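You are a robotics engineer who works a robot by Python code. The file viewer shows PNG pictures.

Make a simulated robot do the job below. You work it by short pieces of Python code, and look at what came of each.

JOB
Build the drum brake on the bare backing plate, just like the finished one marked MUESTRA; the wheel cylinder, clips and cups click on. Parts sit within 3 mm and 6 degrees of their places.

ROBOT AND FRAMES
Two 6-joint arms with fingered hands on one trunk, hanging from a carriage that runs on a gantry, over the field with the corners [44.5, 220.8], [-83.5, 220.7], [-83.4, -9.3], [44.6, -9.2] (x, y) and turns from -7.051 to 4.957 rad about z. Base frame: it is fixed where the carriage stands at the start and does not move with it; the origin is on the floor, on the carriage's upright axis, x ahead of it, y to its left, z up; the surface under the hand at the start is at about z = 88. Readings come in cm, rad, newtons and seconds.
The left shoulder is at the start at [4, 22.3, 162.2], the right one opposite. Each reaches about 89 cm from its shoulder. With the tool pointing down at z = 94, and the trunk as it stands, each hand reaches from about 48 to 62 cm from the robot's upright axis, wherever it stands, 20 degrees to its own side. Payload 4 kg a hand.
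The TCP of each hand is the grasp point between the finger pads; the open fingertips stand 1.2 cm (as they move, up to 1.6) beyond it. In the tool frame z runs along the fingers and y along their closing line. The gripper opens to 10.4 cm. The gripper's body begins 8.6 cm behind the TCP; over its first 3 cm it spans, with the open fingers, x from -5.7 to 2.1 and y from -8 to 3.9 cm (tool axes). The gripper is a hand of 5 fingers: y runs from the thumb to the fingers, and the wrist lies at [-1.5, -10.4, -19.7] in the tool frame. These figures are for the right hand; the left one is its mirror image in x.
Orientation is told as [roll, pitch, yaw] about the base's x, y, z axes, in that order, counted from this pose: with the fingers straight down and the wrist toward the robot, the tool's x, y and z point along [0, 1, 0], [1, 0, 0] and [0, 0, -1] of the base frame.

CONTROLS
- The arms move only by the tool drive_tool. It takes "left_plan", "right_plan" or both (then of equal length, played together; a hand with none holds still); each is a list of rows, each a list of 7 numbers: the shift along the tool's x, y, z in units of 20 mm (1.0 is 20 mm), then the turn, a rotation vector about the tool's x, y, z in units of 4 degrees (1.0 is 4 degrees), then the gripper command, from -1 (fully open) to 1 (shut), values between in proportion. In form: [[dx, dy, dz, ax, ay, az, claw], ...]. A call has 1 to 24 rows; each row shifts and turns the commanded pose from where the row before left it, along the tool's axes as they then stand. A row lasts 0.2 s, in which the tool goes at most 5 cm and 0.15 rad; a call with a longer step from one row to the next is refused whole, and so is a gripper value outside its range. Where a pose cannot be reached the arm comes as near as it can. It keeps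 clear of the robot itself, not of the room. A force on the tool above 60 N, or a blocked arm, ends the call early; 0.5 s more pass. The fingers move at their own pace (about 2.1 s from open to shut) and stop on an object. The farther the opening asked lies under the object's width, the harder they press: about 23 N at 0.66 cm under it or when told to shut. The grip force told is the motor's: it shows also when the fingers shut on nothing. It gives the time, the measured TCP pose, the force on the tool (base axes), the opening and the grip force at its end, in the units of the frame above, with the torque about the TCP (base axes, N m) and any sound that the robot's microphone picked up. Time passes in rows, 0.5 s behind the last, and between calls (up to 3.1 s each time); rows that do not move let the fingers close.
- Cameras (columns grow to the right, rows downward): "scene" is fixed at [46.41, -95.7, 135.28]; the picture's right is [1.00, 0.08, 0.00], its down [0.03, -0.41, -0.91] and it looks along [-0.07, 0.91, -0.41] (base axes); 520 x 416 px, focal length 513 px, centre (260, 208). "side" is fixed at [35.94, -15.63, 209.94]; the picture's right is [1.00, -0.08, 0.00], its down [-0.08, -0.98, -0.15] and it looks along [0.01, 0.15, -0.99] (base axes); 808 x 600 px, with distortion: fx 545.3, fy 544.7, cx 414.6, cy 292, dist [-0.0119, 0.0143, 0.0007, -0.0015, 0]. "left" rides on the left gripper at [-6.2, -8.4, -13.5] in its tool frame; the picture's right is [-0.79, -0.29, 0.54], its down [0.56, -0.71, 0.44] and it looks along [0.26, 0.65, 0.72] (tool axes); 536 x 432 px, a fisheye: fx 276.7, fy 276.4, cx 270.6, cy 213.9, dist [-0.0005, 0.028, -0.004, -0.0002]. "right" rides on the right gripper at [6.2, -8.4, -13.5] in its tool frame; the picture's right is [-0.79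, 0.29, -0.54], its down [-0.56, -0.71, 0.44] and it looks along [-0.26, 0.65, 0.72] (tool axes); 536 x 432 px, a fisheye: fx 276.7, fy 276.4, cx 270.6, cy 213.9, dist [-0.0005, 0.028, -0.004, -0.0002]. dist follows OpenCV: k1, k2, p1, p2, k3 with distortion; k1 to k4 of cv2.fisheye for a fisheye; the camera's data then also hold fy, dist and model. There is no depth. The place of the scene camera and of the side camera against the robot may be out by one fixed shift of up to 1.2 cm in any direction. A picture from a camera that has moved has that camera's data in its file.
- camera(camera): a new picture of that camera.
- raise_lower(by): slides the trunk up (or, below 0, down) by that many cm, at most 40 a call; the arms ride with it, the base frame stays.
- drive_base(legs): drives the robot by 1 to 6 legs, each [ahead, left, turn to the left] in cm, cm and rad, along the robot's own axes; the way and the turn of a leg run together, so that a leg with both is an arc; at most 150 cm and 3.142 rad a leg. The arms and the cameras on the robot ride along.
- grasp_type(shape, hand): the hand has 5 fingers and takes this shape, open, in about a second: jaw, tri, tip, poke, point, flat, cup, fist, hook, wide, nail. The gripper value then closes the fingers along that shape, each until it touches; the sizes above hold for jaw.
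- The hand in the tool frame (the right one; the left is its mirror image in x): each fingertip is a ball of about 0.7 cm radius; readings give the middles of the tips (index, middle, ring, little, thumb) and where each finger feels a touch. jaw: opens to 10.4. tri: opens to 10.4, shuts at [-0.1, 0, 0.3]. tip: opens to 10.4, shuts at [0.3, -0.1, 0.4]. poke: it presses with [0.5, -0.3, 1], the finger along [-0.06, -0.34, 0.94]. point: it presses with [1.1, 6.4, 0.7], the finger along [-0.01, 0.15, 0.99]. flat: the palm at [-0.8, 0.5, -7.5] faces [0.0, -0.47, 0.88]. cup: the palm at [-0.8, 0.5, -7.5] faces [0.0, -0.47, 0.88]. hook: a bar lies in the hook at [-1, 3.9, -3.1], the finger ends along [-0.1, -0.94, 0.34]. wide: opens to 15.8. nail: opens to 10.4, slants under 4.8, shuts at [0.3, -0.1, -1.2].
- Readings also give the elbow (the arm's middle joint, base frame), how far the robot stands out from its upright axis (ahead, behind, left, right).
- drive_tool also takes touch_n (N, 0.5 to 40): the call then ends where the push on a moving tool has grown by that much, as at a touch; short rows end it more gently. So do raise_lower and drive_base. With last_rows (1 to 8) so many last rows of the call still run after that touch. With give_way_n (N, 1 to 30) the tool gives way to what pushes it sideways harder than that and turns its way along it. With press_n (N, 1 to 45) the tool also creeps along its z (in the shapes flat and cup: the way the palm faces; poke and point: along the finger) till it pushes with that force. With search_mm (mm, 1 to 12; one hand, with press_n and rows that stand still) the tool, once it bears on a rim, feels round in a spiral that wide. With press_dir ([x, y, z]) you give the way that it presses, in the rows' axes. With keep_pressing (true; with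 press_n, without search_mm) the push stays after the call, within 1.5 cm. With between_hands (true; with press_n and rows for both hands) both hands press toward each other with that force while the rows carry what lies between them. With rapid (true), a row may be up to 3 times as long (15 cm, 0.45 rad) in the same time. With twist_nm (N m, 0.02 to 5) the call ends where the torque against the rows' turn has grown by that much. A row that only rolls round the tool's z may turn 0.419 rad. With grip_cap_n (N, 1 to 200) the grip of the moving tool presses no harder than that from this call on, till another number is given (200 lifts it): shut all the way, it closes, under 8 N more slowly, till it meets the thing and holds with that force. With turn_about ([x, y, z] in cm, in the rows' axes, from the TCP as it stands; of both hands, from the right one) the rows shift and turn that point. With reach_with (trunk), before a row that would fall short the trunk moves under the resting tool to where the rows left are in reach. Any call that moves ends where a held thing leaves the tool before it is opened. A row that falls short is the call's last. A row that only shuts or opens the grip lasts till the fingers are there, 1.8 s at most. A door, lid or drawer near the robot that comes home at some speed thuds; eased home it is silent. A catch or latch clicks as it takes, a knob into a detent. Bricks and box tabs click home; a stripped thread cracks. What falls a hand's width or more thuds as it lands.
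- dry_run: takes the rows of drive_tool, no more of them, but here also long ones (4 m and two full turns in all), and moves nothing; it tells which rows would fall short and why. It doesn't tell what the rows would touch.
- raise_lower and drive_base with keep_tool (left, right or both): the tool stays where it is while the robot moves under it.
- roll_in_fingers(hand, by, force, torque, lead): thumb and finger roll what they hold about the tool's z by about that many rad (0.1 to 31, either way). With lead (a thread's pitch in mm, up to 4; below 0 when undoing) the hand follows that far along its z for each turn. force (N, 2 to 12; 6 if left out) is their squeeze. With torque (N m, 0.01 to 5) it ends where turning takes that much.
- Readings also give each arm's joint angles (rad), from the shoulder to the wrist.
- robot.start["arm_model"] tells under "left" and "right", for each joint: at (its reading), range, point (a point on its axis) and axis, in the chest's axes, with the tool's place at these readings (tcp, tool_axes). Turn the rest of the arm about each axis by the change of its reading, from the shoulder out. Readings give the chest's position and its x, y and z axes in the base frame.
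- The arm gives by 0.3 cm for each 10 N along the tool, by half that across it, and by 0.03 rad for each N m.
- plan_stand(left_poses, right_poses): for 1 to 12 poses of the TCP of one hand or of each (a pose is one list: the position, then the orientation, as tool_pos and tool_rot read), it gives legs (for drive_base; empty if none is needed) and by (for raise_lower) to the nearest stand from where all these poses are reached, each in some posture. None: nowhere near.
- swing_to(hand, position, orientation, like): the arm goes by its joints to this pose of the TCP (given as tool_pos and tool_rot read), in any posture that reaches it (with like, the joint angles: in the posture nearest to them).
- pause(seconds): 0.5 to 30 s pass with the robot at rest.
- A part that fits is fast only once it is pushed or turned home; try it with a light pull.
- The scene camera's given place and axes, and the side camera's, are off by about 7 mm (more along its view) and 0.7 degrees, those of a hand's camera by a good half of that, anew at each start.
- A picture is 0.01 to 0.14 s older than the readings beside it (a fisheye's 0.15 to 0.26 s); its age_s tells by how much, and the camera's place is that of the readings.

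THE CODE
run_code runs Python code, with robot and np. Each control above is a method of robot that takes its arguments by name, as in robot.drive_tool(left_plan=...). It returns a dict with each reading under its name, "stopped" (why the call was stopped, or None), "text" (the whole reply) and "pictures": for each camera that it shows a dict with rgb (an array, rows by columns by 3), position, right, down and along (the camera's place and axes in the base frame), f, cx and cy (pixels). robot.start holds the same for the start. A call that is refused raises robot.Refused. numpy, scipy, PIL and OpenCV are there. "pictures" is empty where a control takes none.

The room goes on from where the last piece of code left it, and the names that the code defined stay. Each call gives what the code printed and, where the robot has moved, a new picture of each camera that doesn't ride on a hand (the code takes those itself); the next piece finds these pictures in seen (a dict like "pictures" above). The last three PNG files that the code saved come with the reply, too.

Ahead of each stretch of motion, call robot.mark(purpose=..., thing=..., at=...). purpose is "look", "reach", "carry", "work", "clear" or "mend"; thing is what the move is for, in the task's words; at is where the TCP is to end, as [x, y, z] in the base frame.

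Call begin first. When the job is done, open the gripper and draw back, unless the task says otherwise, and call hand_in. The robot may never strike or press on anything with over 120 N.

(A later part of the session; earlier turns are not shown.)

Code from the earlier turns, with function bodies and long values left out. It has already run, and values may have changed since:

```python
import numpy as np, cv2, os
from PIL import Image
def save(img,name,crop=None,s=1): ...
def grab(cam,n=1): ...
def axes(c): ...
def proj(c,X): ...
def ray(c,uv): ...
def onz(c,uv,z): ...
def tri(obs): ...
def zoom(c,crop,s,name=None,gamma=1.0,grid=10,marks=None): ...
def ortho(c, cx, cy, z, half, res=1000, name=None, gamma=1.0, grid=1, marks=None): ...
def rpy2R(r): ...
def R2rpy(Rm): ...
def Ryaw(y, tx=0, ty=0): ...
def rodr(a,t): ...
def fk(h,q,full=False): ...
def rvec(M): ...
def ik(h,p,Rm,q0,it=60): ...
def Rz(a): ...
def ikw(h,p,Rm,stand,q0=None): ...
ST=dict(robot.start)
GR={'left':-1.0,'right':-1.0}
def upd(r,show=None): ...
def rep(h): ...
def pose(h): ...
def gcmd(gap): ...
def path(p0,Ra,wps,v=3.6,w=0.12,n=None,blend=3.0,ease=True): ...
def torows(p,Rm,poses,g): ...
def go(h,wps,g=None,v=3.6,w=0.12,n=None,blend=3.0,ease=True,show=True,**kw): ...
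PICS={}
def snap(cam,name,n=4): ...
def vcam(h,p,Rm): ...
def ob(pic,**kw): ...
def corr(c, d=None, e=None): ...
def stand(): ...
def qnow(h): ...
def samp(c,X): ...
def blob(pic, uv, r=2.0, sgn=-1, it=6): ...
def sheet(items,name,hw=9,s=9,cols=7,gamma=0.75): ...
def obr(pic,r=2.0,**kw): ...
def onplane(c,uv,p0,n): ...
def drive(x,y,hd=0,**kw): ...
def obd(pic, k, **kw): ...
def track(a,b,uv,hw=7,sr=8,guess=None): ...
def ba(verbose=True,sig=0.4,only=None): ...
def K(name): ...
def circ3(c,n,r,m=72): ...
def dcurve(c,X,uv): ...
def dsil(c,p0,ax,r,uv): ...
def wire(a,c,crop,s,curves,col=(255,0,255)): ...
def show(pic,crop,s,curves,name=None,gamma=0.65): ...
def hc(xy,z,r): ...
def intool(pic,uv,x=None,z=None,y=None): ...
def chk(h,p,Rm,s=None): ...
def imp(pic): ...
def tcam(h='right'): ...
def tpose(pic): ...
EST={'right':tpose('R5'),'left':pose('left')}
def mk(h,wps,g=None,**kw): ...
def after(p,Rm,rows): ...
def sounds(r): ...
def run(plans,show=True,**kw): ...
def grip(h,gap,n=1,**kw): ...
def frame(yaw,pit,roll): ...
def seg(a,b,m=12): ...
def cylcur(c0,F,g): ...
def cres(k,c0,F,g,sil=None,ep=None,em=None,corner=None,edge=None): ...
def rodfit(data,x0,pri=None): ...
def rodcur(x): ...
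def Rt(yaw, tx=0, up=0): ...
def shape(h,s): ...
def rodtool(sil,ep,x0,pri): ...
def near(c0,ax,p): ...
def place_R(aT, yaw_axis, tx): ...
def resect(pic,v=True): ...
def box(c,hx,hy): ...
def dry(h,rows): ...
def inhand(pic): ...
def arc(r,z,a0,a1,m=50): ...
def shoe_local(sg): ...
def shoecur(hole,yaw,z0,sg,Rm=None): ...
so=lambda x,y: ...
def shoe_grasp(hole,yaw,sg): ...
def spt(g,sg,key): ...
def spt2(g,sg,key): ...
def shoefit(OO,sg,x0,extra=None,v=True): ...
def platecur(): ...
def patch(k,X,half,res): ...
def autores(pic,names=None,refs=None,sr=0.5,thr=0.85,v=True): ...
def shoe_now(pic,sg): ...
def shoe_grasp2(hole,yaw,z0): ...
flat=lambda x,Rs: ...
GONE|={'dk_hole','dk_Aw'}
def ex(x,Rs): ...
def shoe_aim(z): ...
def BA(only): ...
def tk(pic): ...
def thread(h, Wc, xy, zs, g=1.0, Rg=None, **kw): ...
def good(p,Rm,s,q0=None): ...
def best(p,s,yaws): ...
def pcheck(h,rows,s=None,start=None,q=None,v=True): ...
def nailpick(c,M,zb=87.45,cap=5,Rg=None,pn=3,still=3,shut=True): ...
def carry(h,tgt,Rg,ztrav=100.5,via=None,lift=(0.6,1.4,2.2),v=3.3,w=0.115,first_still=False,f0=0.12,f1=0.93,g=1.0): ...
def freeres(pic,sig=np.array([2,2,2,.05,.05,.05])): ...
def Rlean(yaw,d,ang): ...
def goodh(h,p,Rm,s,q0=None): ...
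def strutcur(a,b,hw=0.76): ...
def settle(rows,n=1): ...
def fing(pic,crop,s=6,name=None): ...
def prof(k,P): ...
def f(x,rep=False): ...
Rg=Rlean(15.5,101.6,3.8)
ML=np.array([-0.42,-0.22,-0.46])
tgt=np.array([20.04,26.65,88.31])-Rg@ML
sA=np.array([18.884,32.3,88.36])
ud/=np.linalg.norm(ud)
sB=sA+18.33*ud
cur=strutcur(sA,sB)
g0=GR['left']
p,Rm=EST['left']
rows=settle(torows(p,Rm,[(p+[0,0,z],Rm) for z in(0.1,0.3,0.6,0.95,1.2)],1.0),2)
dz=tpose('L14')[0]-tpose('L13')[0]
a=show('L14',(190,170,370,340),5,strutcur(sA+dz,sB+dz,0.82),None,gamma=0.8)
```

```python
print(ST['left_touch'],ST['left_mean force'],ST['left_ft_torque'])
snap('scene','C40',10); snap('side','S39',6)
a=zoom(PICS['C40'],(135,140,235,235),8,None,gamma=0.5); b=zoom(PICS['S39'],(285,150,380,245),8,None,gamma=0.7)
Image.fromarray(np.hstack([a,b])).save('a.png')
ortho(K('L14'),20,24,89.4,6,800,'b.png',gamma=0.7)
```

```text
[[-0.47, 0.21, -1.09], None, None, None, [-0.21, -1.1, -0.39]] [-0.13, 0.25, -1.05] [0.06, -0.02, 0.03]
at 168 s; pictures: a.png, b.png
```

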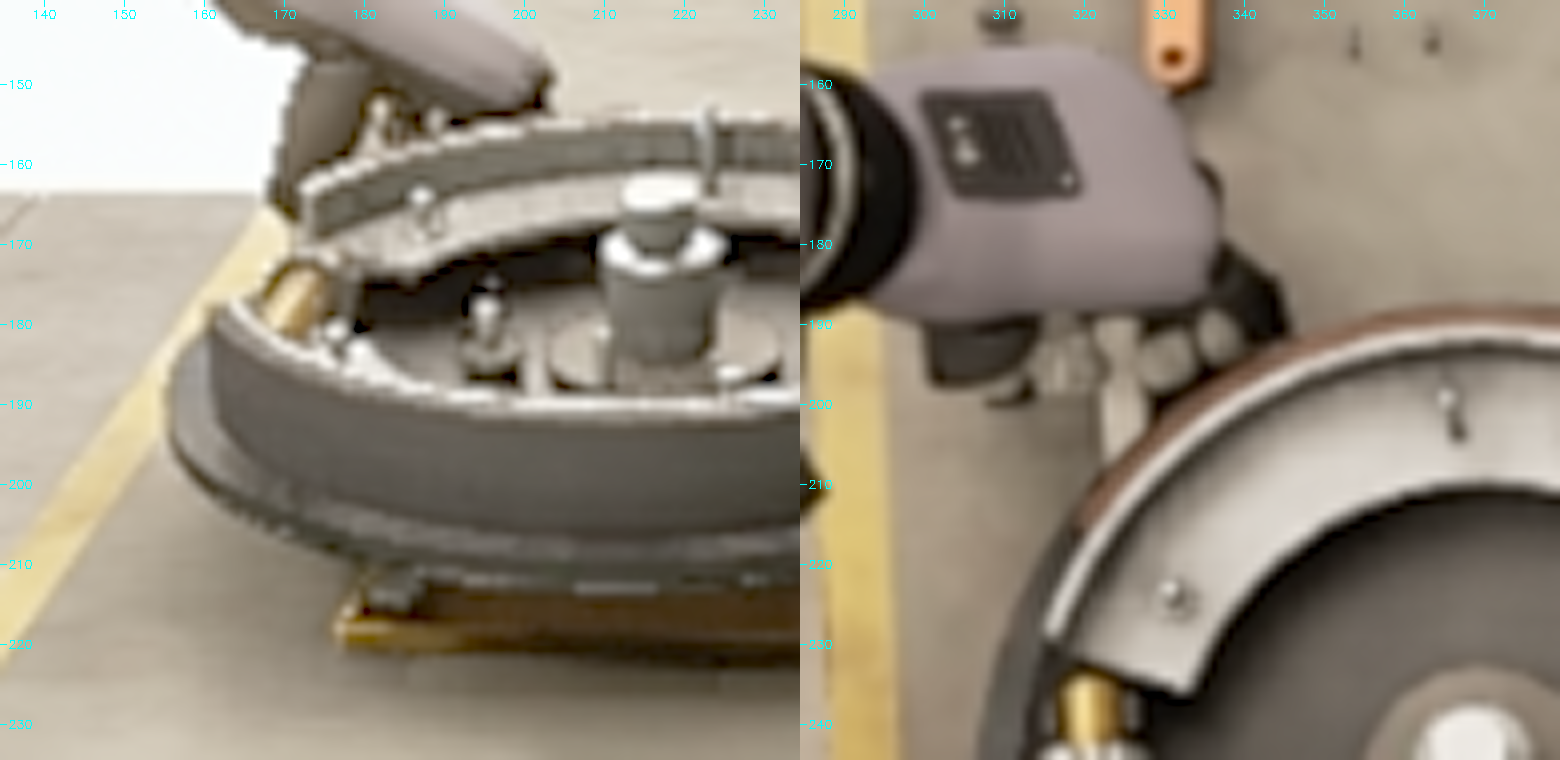

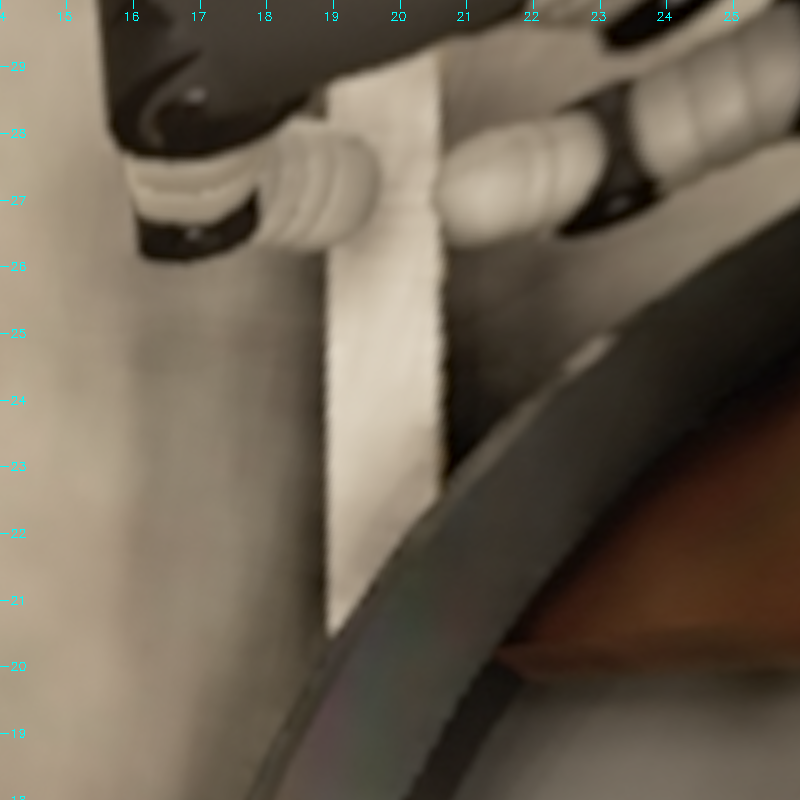

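```python
p,Rm=EST['left']
tgt=p+[-6.3,0.3,0.6]
robot.mark(purpose='carry',thing='white strut',at=tgt.round(2).tolist())
rows=settle(mk('left',[(tgt,Rm)],v=1.3),2)
if pcheck('left',rows):
    r=run({'left':rows},touch_n=4)
print(ST['left_fingertips'],ST['left_touch'],ST['left_mean force'])
snap('left','L15',8); autores('L15'); print(tpose('L15')[0])
snap('scene','C41',10); snap('side','S40',8)
zoom(PICS['L15'],(200,170,500,340),4,'a.png',gamma=0.8,grid=20)
a=zoom(PICS['C41'],(115,130,215,225),8,None,gamma=0.7); b=zoom(PICS['S40'],(260,160,355,255),8,None,gamma=0.8)
Image.fromarray(np.hstack([a,b])).save('b.png')
```

```text
ik ok True n 9 min margin 0.25  min q2 -0.02  min|q5| 0.59  min elbow 1.52  max step 0.04
  > right_mean force: [0.25, 0.15, -0.13]
  > left joints allow a turn about the tool's z of: [0.873, -1.745]
left t 171.4 pos [13.81, 27.31, 89.46] rpy [-3.6  0.3 15.8] F [-0.3, 0.1, -0.6] gap 0.45 grip 13.9 q [-0.9  -0.03  0.    1.52 -1.2  -0.59  2.13]
   read - aim [-0.11 -0.04 -0.09  0.15  0.13  0.26] T [0.0, 0.02, 0.02]
[[-0.72, 0.71, -1.25], [0.99, -0.31, -5.9], [2.71, -0.42, -6.61], [4.29, -0.69, -7.15], [0.04, -1.38, -1.21]] [[-0.61, 0.28, -0.99], None, None, None, [-0.29, -1.0, -0.52]] [0.07, 0.16, -1.43]
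L15 landmarks found: ['pinL']
[13.79705723 27.29043309 89.47882322]
at 171 s; pictures: scene, side, a.png, b.png
```

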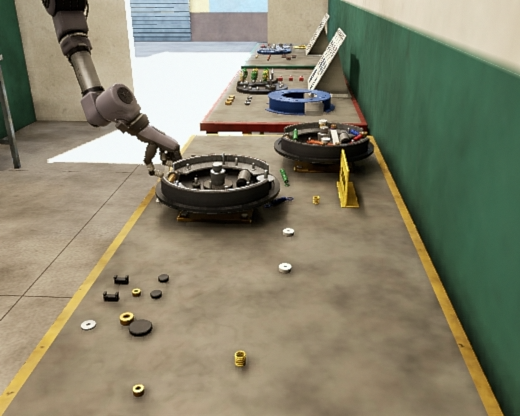

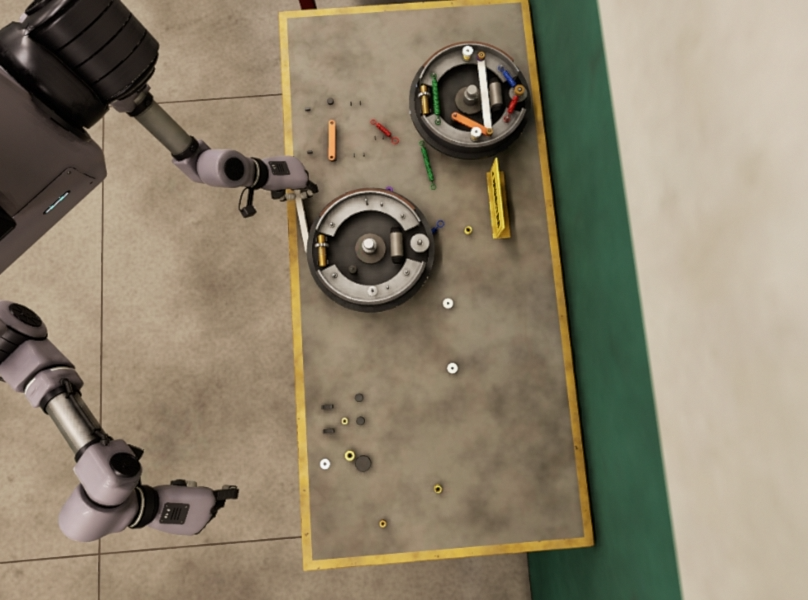

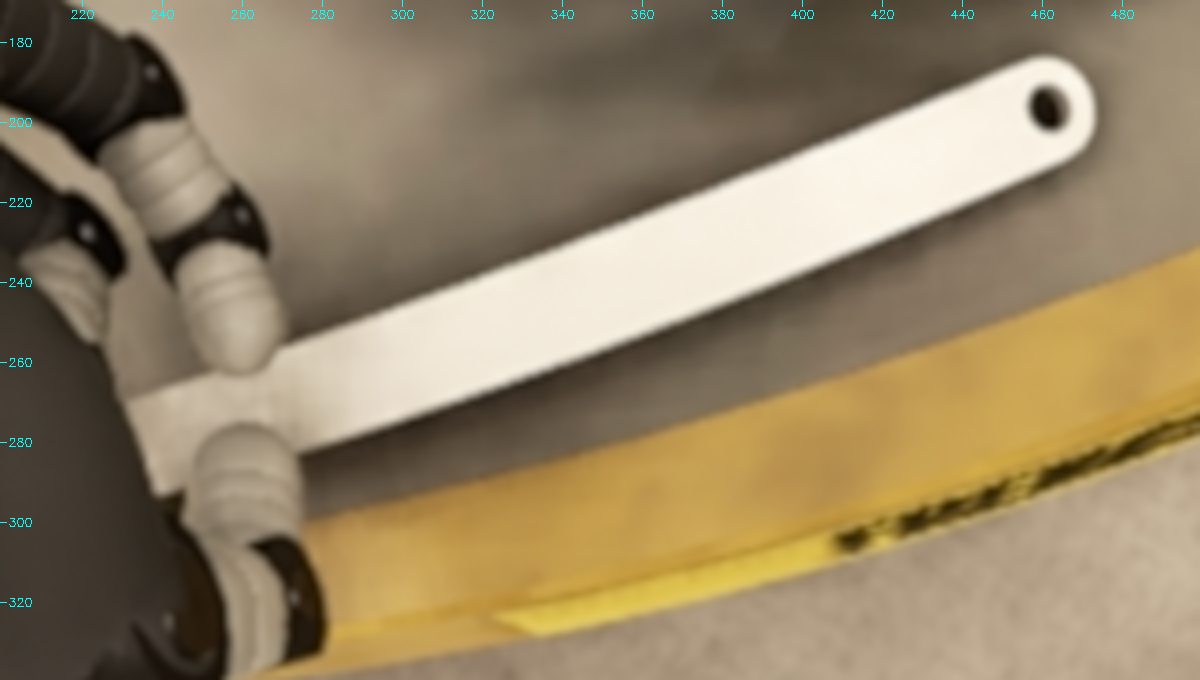

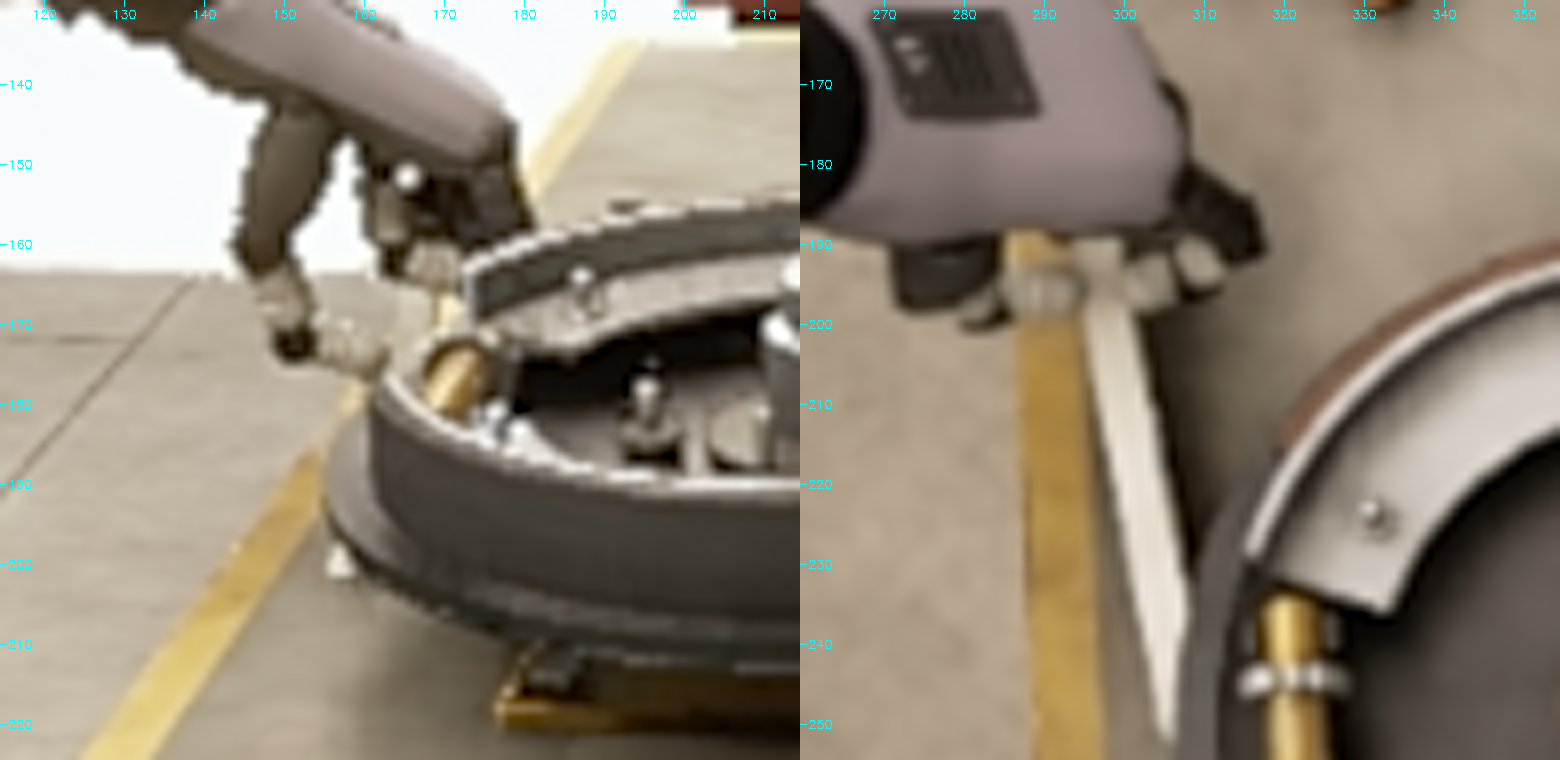

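```python
k=K('L15'); c=K('C41'); sd=K('S40')
for z in(88.3,88.8,89.3,89.8,90.3):
    X=onz(k,(461.6,196.3),z); print(z,X.round(2),'scene',proj(c,X+[0,-0.75,-0.1]).round(1),'side',proj(sd,X+[-0.75,0,0]).round(1),proj(sd,X+[-0.5,-0.55,0]).round(1))
p,Rm=tpose('L15'); print('grip',p+Rm@[-0.45,-0.36,-0.9])
# edge points of the top face in the left picture
def edgepts(pic,a,b,hw,n=24,t0=0.0,t1=1.0,sr=0.45,thr=1.2):
    k=K(pic) if isinstance(pic,str) else pic; u=(b-a)/np.linalg.norm(b-a); nn=np.cross([0,0,1.],u); nn/=np.linalg.norm(nn); out=[]
    xs=np.arange(-sr,sr,0.015)
    for t in np.linspace(t0,t1,n):
        for sg in(1,-1):
            P=a+t*(b-a)+sg*(hw+xs[:,None])*nn; v=prof(k,P).mean(1); g=np.gradient(cv2.GaussianBlur(v[None],(0,0),2)[0]); i=np.argmin(g)
            if g[i]<-thr and 3<i<len(xs)-4: out.append((sg,proj(k,P[i])[0]))
    return out
G0=p+Rm@[-0.45,-0.36,-0.9]
for zB in(88.4,89,89.6,90.2):
    B0=onz(k,(461.6,196.3),zB); Ed=edgepts('L15',G0,B0,0.8,24,0.12,0.97)
    u=(B0-G0)/np.linalg.norm(B0-G0); nn=np.cross([0,0,1.],u); nn/=np.linalg.norm(nn); w=np.cross(u,nn)
    out=[]
    for roll in(0,10,20):
        w2=rodr(u,np.radians(roll))@w; n2=np.cross(w2,u)
        D=np.array([[sg,(onplane(k,uv,G0,w2)-G0)@u,(onplane(k,uv,G0,w2)-G0)@n2] for sg,uv in Ed]).reshape(-1,3)
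        pa=np.polyfit(D[D[:,0]>0,1],D[D[:,0]>0,2],1); pb=np.polyfit(D[D[:,0]<0,1],D[D[:,0]<0,2],1); L=np.linalg.norm(B0-G0)
        out.append((roll,round(pa[1]-pb[1],2),round(np.polyval(pa-pb,L),2)))
    print(zB,round(L,2),out)
```

```text
88.3 [15.23 14.42 88.3 ] scene [[158.6 202.9]] side [[305.4 250.8]] [[306.6 253.1]]
88.8 [14.97 14.59 88.8 ] scene [[157.5 200.6]] side [[303.8 249.7]] [[305. 252.]]
89.3 [14.71 14.76 89.3 ] scene [[156.4 198.3]] side [[302.2 248.6]] [[303.4 250.9]]
89.8 [14.45 14.93 89.8 ] scene [[155.3 196. ]] side [[300.5 247.4]] [[301.8 249.7]]
90.3 [14.19 15.1  90.3 ] scene [[154.2 193.8]] side [[298.9 246.3]] [[300.1 248.6]]
grip [13.56066329 26.81607808 90.40683466]
88.4 12.62 [(0, np.float64(1.72), np.float64(1.78)), (10, np.float64(1.61), np.float64(1.66)), (20, np.float64(1.55), np.float64(1.6))]
89 12.31 [(0, np.float64(1.72), np.float64(1.7)), (10, np.float64(1.61), np.float64(1.59)), (20, np.float64(1.55), np.float64(1.53))]
89.6 12.02 [(0, np.float64(1.72), np.float64(1.63)), (10, np.float64(1.61), np.float64(1.52)), (20, np.float64(1.55), np.float64(1.47))]
90.2 11.77 [(0, np.float64(1.71), np.float64(1.56)), (10, np.float64(1.6), np.float64(1.46)), (20, np.float64(1.55), np.float64(1.41))]
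at 171 s; pictures: none, as the robot has not moved
```

```python
p,Rm=tpose('L15'); EST['left']=(p-[0,0,0.0],Rm)
Rg=Ryaw(16); tgt=np.array([13.95,29.7,87.75])
robot.mark(purpose='mend',thing='white strut',at=tgt.round(2).tolist())
rows=mk('left',[([13.9,29.3,88.6],Rg),(tgt,Rg)],v=0.9,blend=0.8)
if pcheck('left',rows):
    r=run({'left':rows},touch_n=3)
    print(ST['left_touch'])
    grip('left',3.0)
    snap('left','L16',6); autores('L16'); print(tpose('L16')[0])
    ortho(K('L16'),15,25,88.33,9,800,'a.png',gamma=0.9)
```

```text
ik ok True n 6 min margin 0.25  min q2 -0.03  min|q5| 0.60  min elbow 1.45  max step 0.02
STOPPED: stopped in row 6 (left hand): the force on the tool changed by as much as was asked; the commanded pose now lies on the row's line, as far along as the tool got
  > left joints allow a turn about the tool's z of: [0.873, -1.745]
  > stopped in row 6 (left hand): the force on the tool changed by as much as was asked; the commanded pose now lies on the row's line, as far along as the tool got
left t 173.7 pos [13.91, 29.72, 87.85] rpy [-0.2  0.1 16. ] F [-0.5, -0.1, 0.3] gap 0.52 grip 13.6 q [-0.87  0.    0.    1.44 -1.2  -0.61  2.15]
   read - aim [-0.04  0.02  0.1  -0.25  0.05 -0.01] T [-0.01, -0.02, -0.03]
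[[-0.62, 0.49, -1.03], None, None, None, [-0.2, -0.92, -0.51]]
  > right_mean force: [-0.06, -0.03, 0.01]
  > left joints allow a turn about the tool's z of: [0.873, -1.745]
left t 175.4 pos [13.91, 29.72, 87.85] rpy [-0.2  0.1 16. ] F [-0.6, -0.7, 0.2] gap 3.01 grip 0.1 q [-0.87  0.    0.    1.44 -1.2  -0.62  2.15]
   read - aim [0. 0. 0. 0. 0. 0.] T [-0.01, 0.01, -0.03]
L16 landmarks found: []
[13.79631055 29.85157965 87.76403665]
at 175 s; pictures: scene, side, a.png
```

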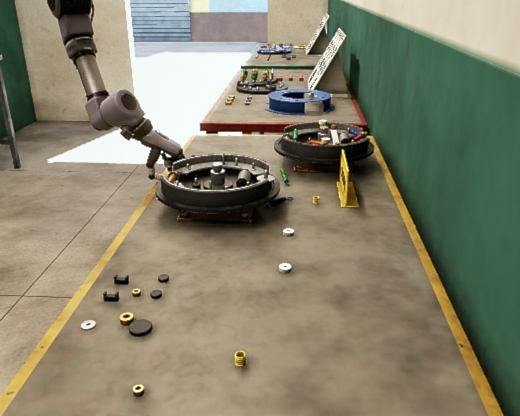

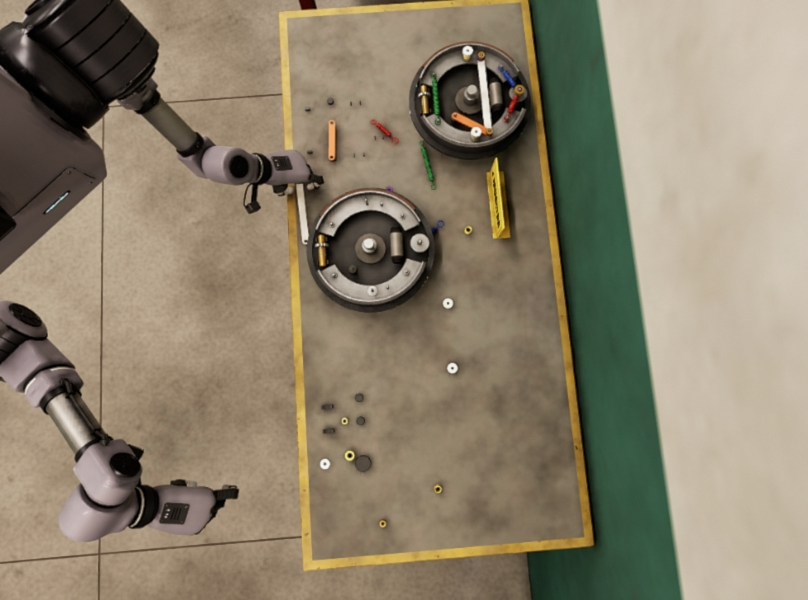

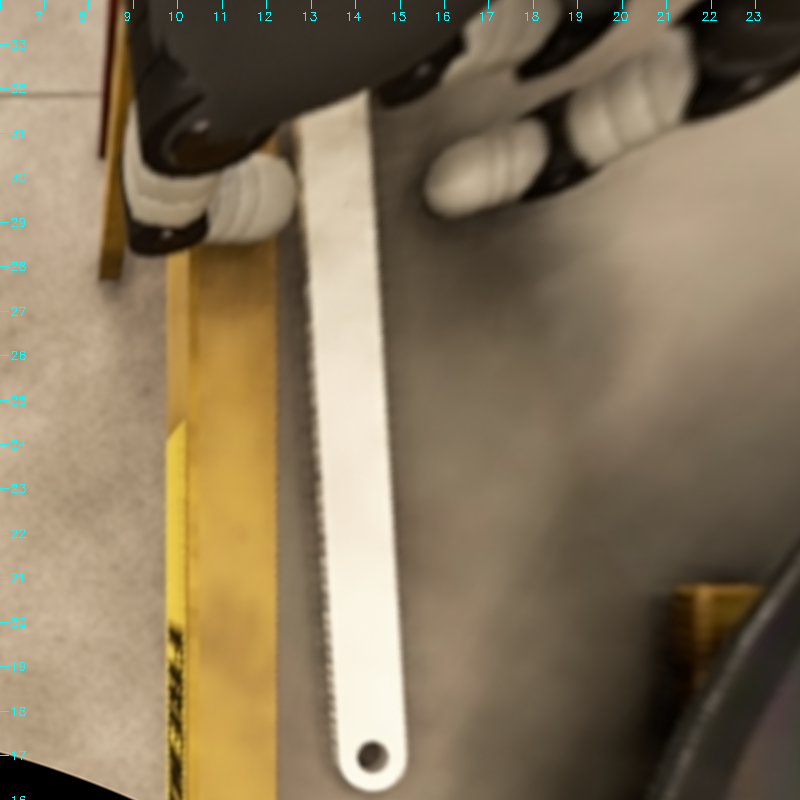

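```python
EST['left']=tpose('L16'); p,Rm=EST['left']
G=np.array([13.98,23.96,0]); Rg=Ryaw(13.3); ML=np.array([-0.42,-0.15,0]); tg=G-Rg@ML; tg[2]=87.72
robot.mark(purpose='mend',thing='white strut',at=tg.round(2).tolist())
rows=mk('left',[((p+tg)/2+[0,0,0.35],Ryaw(14.5)),(tg,Rg)],v=1.6,blend=2)
if pcheck('left',rows):
    run({'left':rows})
    run({'left':[[0,0,0,0,0,0,GR['left']]]*3},press_n=3); print(ST['left_touch'])
    grip('left',0,grip_cap_n=5,press_n=3); print(ST['left_fingertips'],ST['left_touch'])
    snap('left','L17',6)
    zoom(PICS['L17'],(200,170,440,340),5,'a.png',gamma=0.9,grid=20)
```

```text
ik ok True n 6 min margin 0.28  min q2 -0.09  min|q5| 0.62  min elbow 1.45  max step 0.04
  > left joints allow a turn about the tool's z of: [0.873, -0.349]
left t 177.0 pos [14.26, 24.46, 87.72] rpy [ 0.   0.1 13.5] F [0.6, 0.4, -0.5] gap 3.01 grip 0.0 q [-0.8  -0.09  0.    1.46 -1.2  -0.64  2.  ]
   read - aim [ 0.23  0.06  0.   -0.01  0.06  0.22] T [0.0, 0.0, 0.0]
  > right_mean force: [0.06, 0.08, 0.11]
  > left joints allow a turn about the tool's z of: [0.873, -0.349]
left t 177.8 pos [14.24, 24.29, 87.48] rpy [-0.1 -0.1 13.5] F [-0.4, -0.6, 0.7] gap 3.06 grip 0.0 q [-0.8  -0.08  0.    1.45 -1.21 -0.64  2.01]
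   read - aim [ 0.21 -0.11 -0.24 -0.1  -0.08  0.22] T [-0.01, 0.0, -0.01]
[[-1.12, 1.66, -0.6], None, None, None, None]
  > left joints allow a turn about the tool's z of: [0.873, -0.349]
left t 179.5 pos [14.32, 24.3, 87.46] rpy [-0.1 -0.1 13.5] F [0.2, -0.2, 4.5] gap 0.96 grip 4.7 q [-0.8  -0.08  0.    1.45 -1.21 -0.64  2.01]
   read - aim [ 0.08  0.01 -0.02  0.    0.    0.  ] T [-0.01, 0.0, -0.01]
[[-0.72, 0.87, -1.28], [0.99, -0.4, -5.19], [2.63, -0.65, -6.01], [4.24, -0.94, -6.58], [-0.14, -1.53, -1.25]] [[-0.49, 0.42, -0.64], None, None, None, [-0.18, -1.07, -0.91]]
at 180 s; pictures: scene, side, a.png
```

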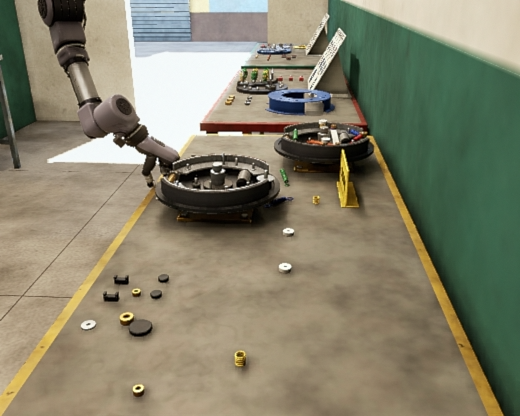

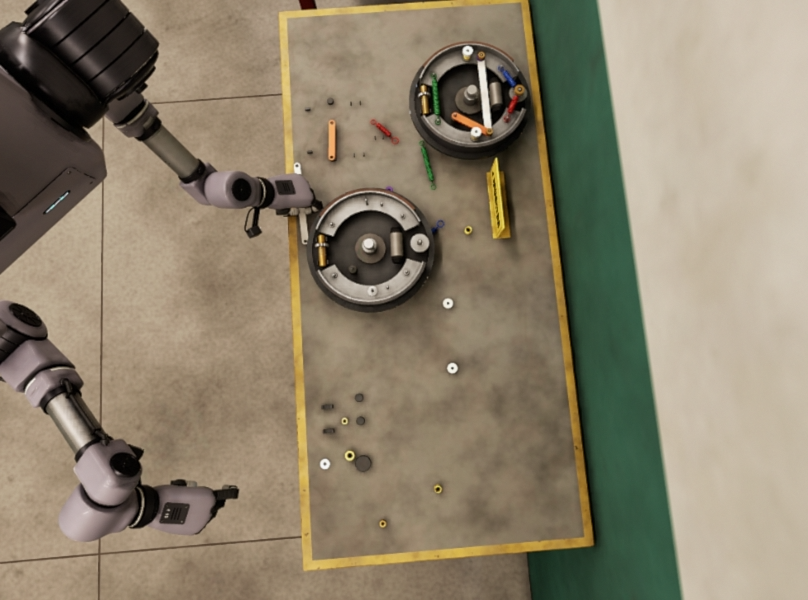

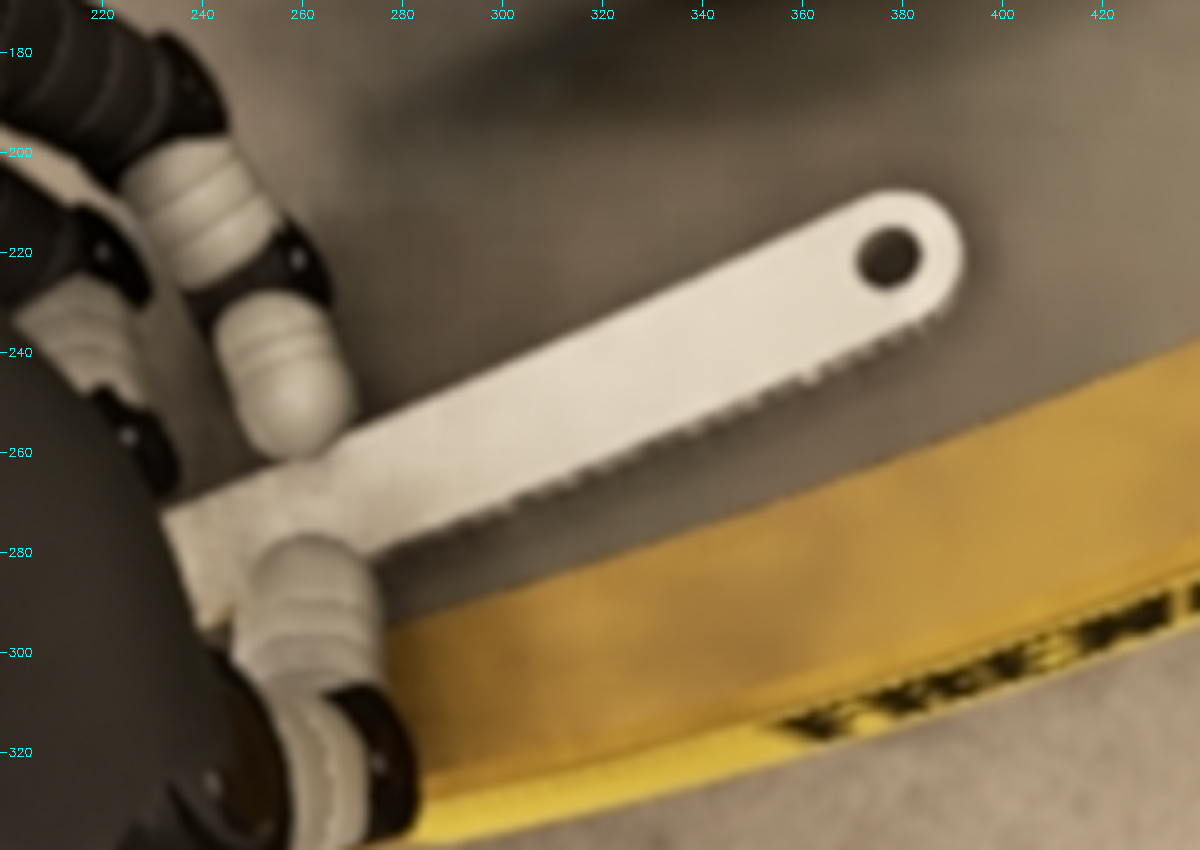

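```python
t=tcam('left'); B0=onz(t,(377.2,220.8),-0.88); print('B in tool on bench',B0)
EST['left']=pose('left'); p,Rm=EST['left']
robot.mark(purpose='carry',thing='white strut',at=(p+[-0.5,0,2.5]).round(2).tolist())
rows=settle(torows(p,Rm,[(p+[x,0,z],Rm) for x,z in((0,0.2),(0,0.6),(-.1,1.2),(-.3,1.9),(-.5,2.5))],1.0),2)
r=run({'left':rows},grip_cap_n=10)
print(ST['left_fingertips'],ST['left_touch'],ST['left_mean force'])
snap('left','L18',6); snap('side','S41',8); snap('scene','C42',8)
zoom(PICS['L18'],(200,170,440,340),5,'a.png',gamma=0.9,grid=20)
a=zoom(PICS['C42'],(115,130,215,225),8,None,gamma=0.7); b=zoom(PICS['S41'],(255,155,350,250),8,None,gamma=0.8)
Image.fromarray(np.hstack([a,b])).save('b.png')
```

```text
B in tool on bench [-7.33461905 -1.58020009 -0.88      ]
  > right_mean force: [0.27, -0.04, 0.33]
  > left joints allow a turn about the tool's z of: [0.873, -0.175]
left t 181.1 pos [13.77, 24.31, 89.88] rpy [-0.1  0.1 13.5] F [0.1, -0.4, -0.7] gap 0.62 grip 9.5 q [-0.85 -0.11  0.    1.56 -1.17 -0.65  1.93]
   read - aim [-0.05  0.01 -0.08 -0.03  0.11  0.  ] T [-0.02, 0.01, 0.01]
[[-0.7, 0.82, -1.03], [0.97, -0.19, -5.7], [2.68, -0.39, -6.52], [4.28, -0.71, -6.96], [-0.04, -1.53, -1.19]] [[-0.32, 0.35, -0.44], None, None, None, [-0.08, -1.14, -0.52]] [0.21, -0.3, -0.66]
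at 181 s; pictures: scene, side, a.png, b.png
```

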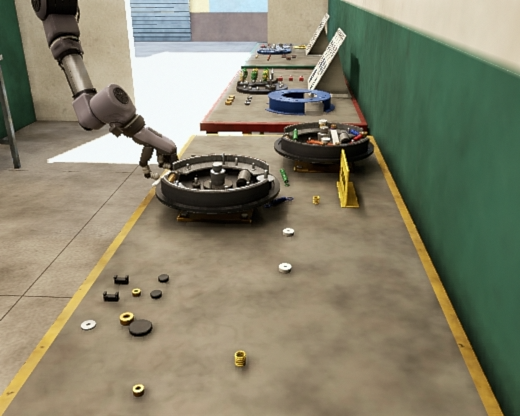

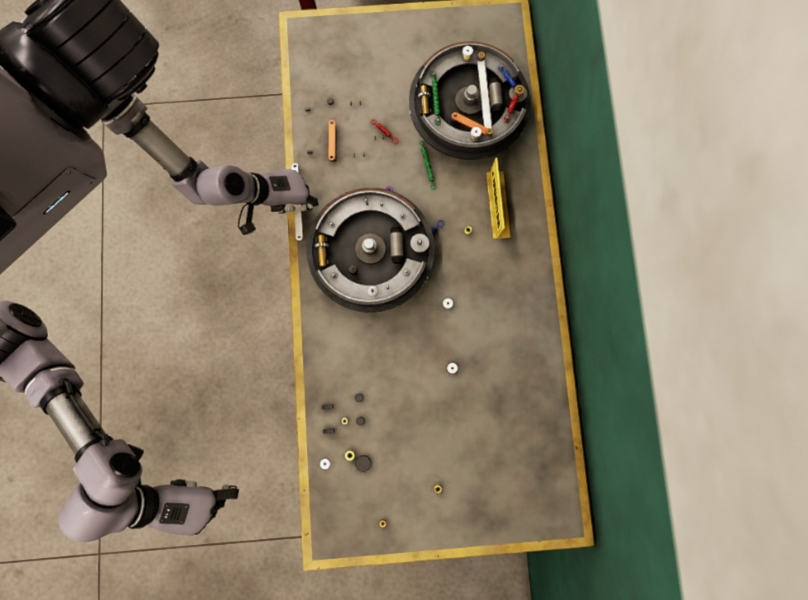

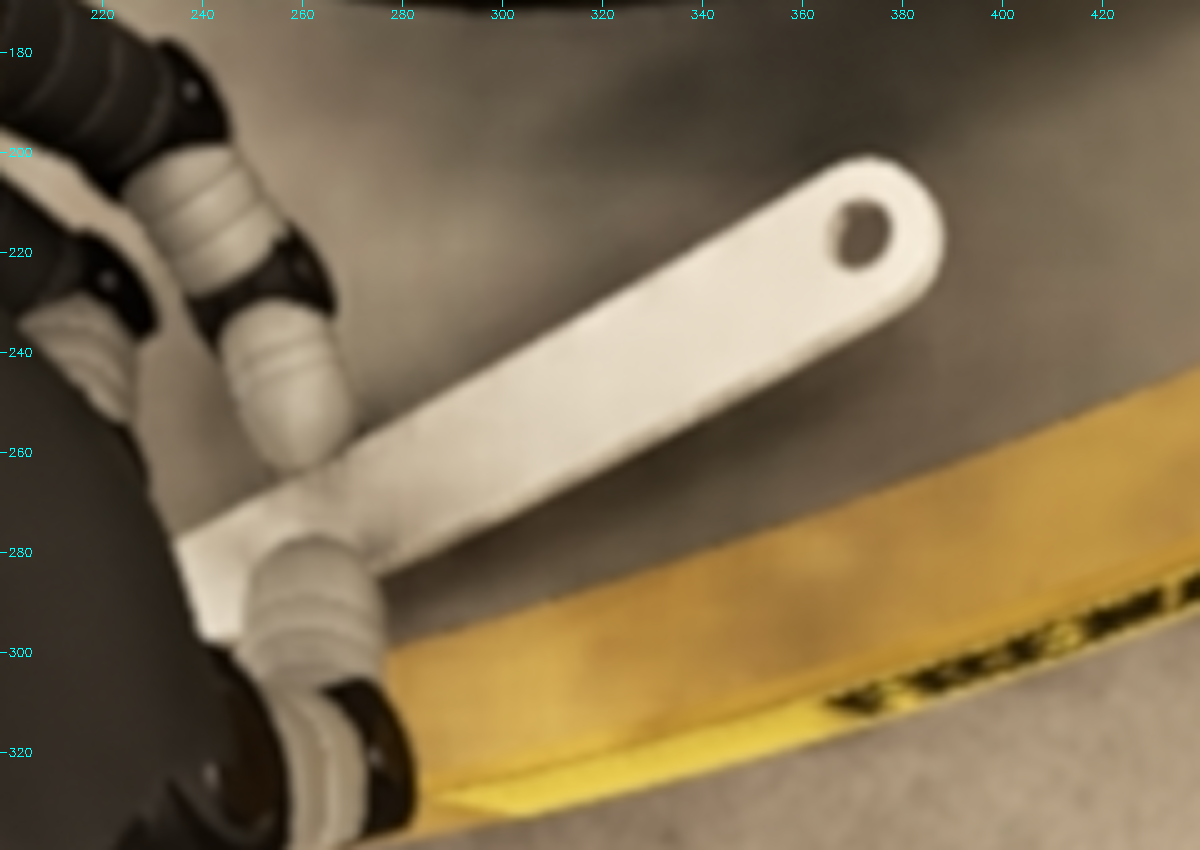

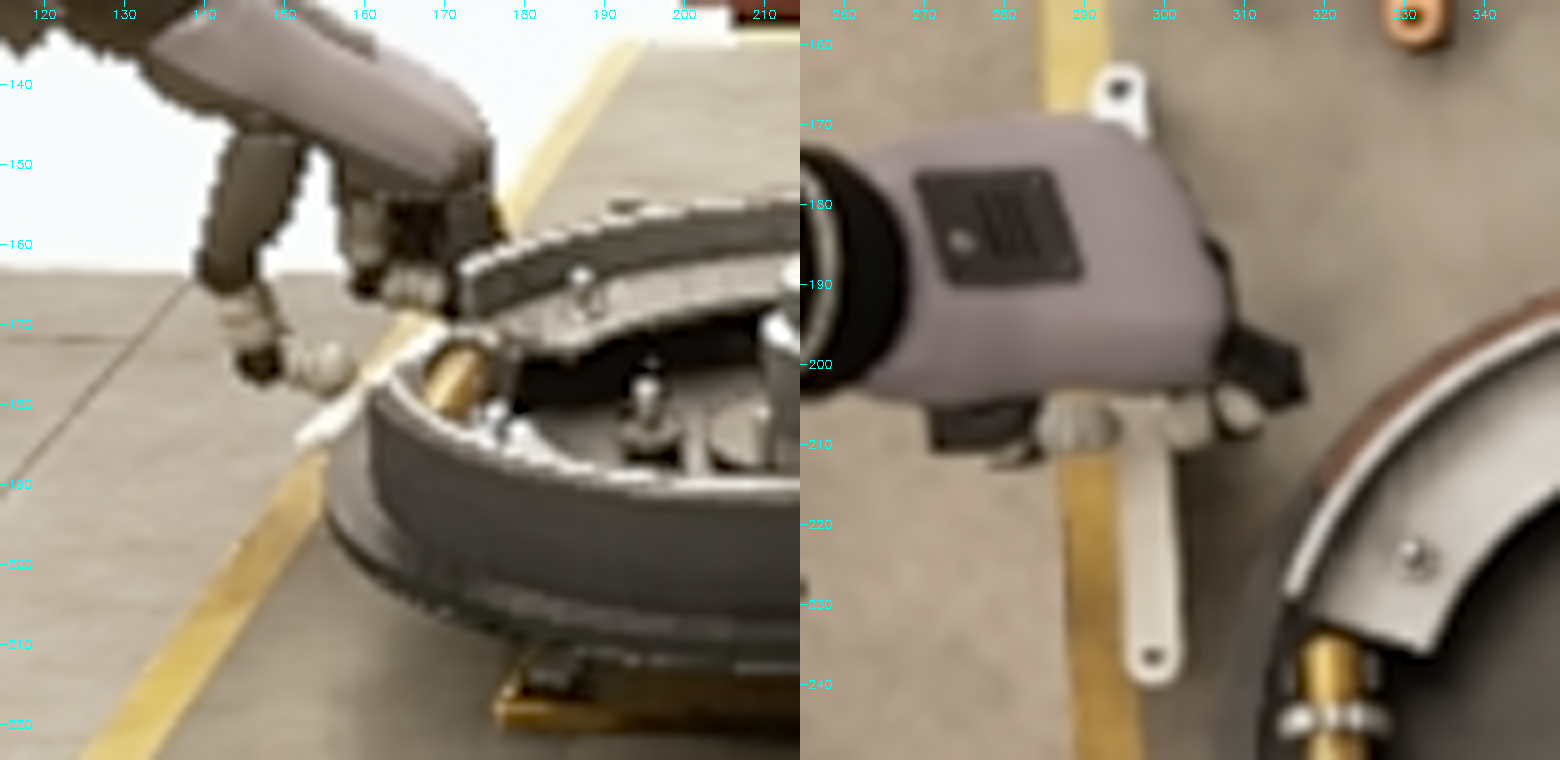

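```python
items=[]
for n in PICS:
    if n[0] in 'LR' or n in('S38','C39'):
        k=K(n)
        for X,l in(([16.4,37.7,88.9],'1'),([16.4,48.3,88.9],'2')):
            uv=proj(k,X)[0]; d=np.array(X)-k['position']; H,W=PICS[n]['rgb'].shape[:2]
            if 8<uv[0]<W-8 and 8<uv[1]<H-8 and d@k['along']>0 and n not in('R44',):
                x,y=uv.round().astype(int); q=PICS[n]['rgbf'][y-12:y+13,x-12:x+13]
                if q.size and np.median(q)>90 and q.mean(2).min()<45: items.append((n,l+' %d'%np.linalg.norm(d),uv))
print(len(items)); sheet(items[:28],'a.png',hw=12,s=8,cols=7,gamma=0.6)
s=stand()
for P,y in(([16.3,33,91],15),([16.3,33,88],15),([16.3,39.7,89],0),([16.3,39.7,93],0),([20,36,100],0),([32.76,17.4,101],0),([32.76,17.4,95.7],0)):
    print(P,y,np.round(ikw('left',P,Ryaw(y),s,qnow('left'))[0],2))
```

```text
28
[16.3, 33, 91] 15 [-0.97  0.1   1.58 -1.05 -0.63  2.08]
[16.3, 33, 88] 15 [-0.9   0.11  1.44 -1.14 -0.59  2.18]
[16.3, 39.7, 89] 0 [-1.03  0.34  1.34 -1.56 -0.41  2.65]
[16.3, 39.7, 93] 0 [-1.14  0.36  1.52 -1.39 -0.45  2.5 ]
[20, 36, 100] 0 [-1.15  0.43  1.88 -0.94 -0.61  2.05]
[32.76, 17.4, 101] 0 [-0.6   0.2   1.96 -0.43 -1.01  1.15]
[32.76, 17.4, 95.7] 0 [-0.55  0.16  1.75 -0.5  -0.86  1.22]
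at 181 s; pictures: a.png
```

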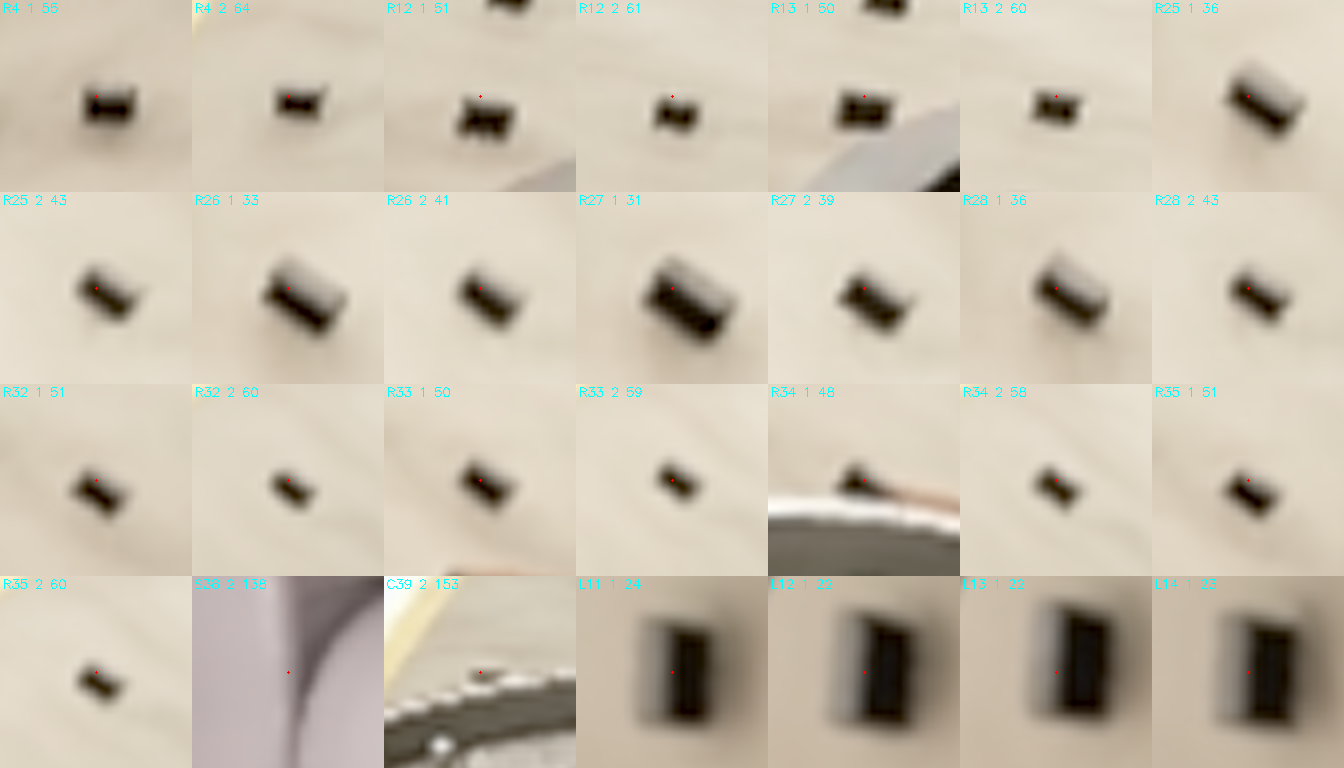

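```python
X0=np.array([16.4,37.7,88.9])
o=[(K(n),proj(K(n),X0)[0]+np.array(d)/8) for n,d in (('L11',(-16,0)),('L12',(-14,-2)),('L13',(-14,-10)),('R27',(18,-8)),('R26',(18,-12)),('R28',(18,-10)),('R25',(22,-8)))]
print(tri(o)); STD=tri(o)[0]
Bw,e=tri([(K('L18'),np.array([371.3,216.3])),(K('S41'),np.array([298.3,236.2])),(K('C42'),np.array([154.3,183.2]))]); print('B',Bw,e)
for z in(88.4,88.8,89.2): 
    A=onz(K('S41'),(293.9,165.2),z); print(A,np.linalg.norm(A-Bw))
p,Rm=tpose('L18'); print(p,p+Rm@[-0.2,-0.4,-0.65])
```

```text
(array([16.47226065, 38.21304451, 88.73488292]), [array([-0.5, -0.4]), array([-0.3, -0.1]), array([-0.3,  0.8]), array([0.2, 0.3]), array([0.1, 0.5]), array([0. , 0.1]), array([-0.5, -0.2])])
B [13.67709761 17.05026664 91.80279846] [array([0.4, 0. ]), array([-0.1, -0. ]), array([ 0.1, -0. ])]
[12.80405309 35.12226605 88.4       ] 18.410279922535327
[12.88156573 34.95773724 88.8       ] 18.17490502962939
[12.95907836 34.79320843 89.2       ] 17.94720297770952
[13.73627469 24.44132475 89.85331639] [13.3938379  24.15422347 90.50355474]
at 181 s; pictures: none, as the robot has not moved
```

```python
EST['left']=tpose('L18'); p,Rm=EST['left']; PP=np.array([-0.2,-0.4,-0.47])
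R1=Rlean(12,91,9); R2=Rlean(10,91,11)
w1=np.array([13.9,30.0,91.5])-R1@PP; w2=np.array([16.65,30.5,91.6])-R2@PP
rows=settle(mk('left',[(w1,R1),(w2,R2)],v=1.1,blend=1.5),2)
robot.mark(purpose='mend',thing='white strut',at=w2.round(2).tolist())
if pcheck('left',rows):
    r=run({'left':rows},touch_n=3)
    print(ST['left_fingertips'],ST['left_touch'])
    snap('left','L19',6); snap('side','S42',8); snap('scene','C43',8)
    Image.fromarray(PICS['L19']['rgb']).resize((1072,864),Image.BICUBIC).save('a.png')
    a=zoom(PICS['C43'],(135,120,235,215),8,None,gamma=0.7); b=zoom(PICS['S42'],(265,120,360,215),8,None,gamma=0.8,marks=proj(K('S42'),STD))
    Image.fromarray(np.hstack([a,b])).save('b.png')
```

```text
ik ok True n 12 min margin 0.16  min q2 -0.09  min|q5| 0.42  min elbow 1.53  max step 0.10
  > right_mean force: [-0.03, 0.18, -0.36]
  > left joints allow a turn about the tool's z of: [0.349, -1.92]
left t 185.0 pos [16.99, 30.69, 91.21] rpy [-10.7   1.4   9.7] F [0.4, -0.9, -0.2] gap 0.61 grip 9.7 q [-0.99  0.2   0.    1.53 -1.27 -0.42  2.43]
   read - aim [-0.02  0.02  0.12  0.25 -0.24 -0.16] T [0.03, 0.03, -0.03]
[[-0.7, 0.82, -1.03], [1.01, -0.27, -5.8], [2.7, -0.42, -6.6], [4.28, -0.71, -6.96], [-0.04, -1.53, -1.19]] [[-0.24, 0.47, -0.48], None, None, None, [-0.08, -1.17, -0.55]]
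at 185 s; pictures: scene, side, a.png, b.png
```

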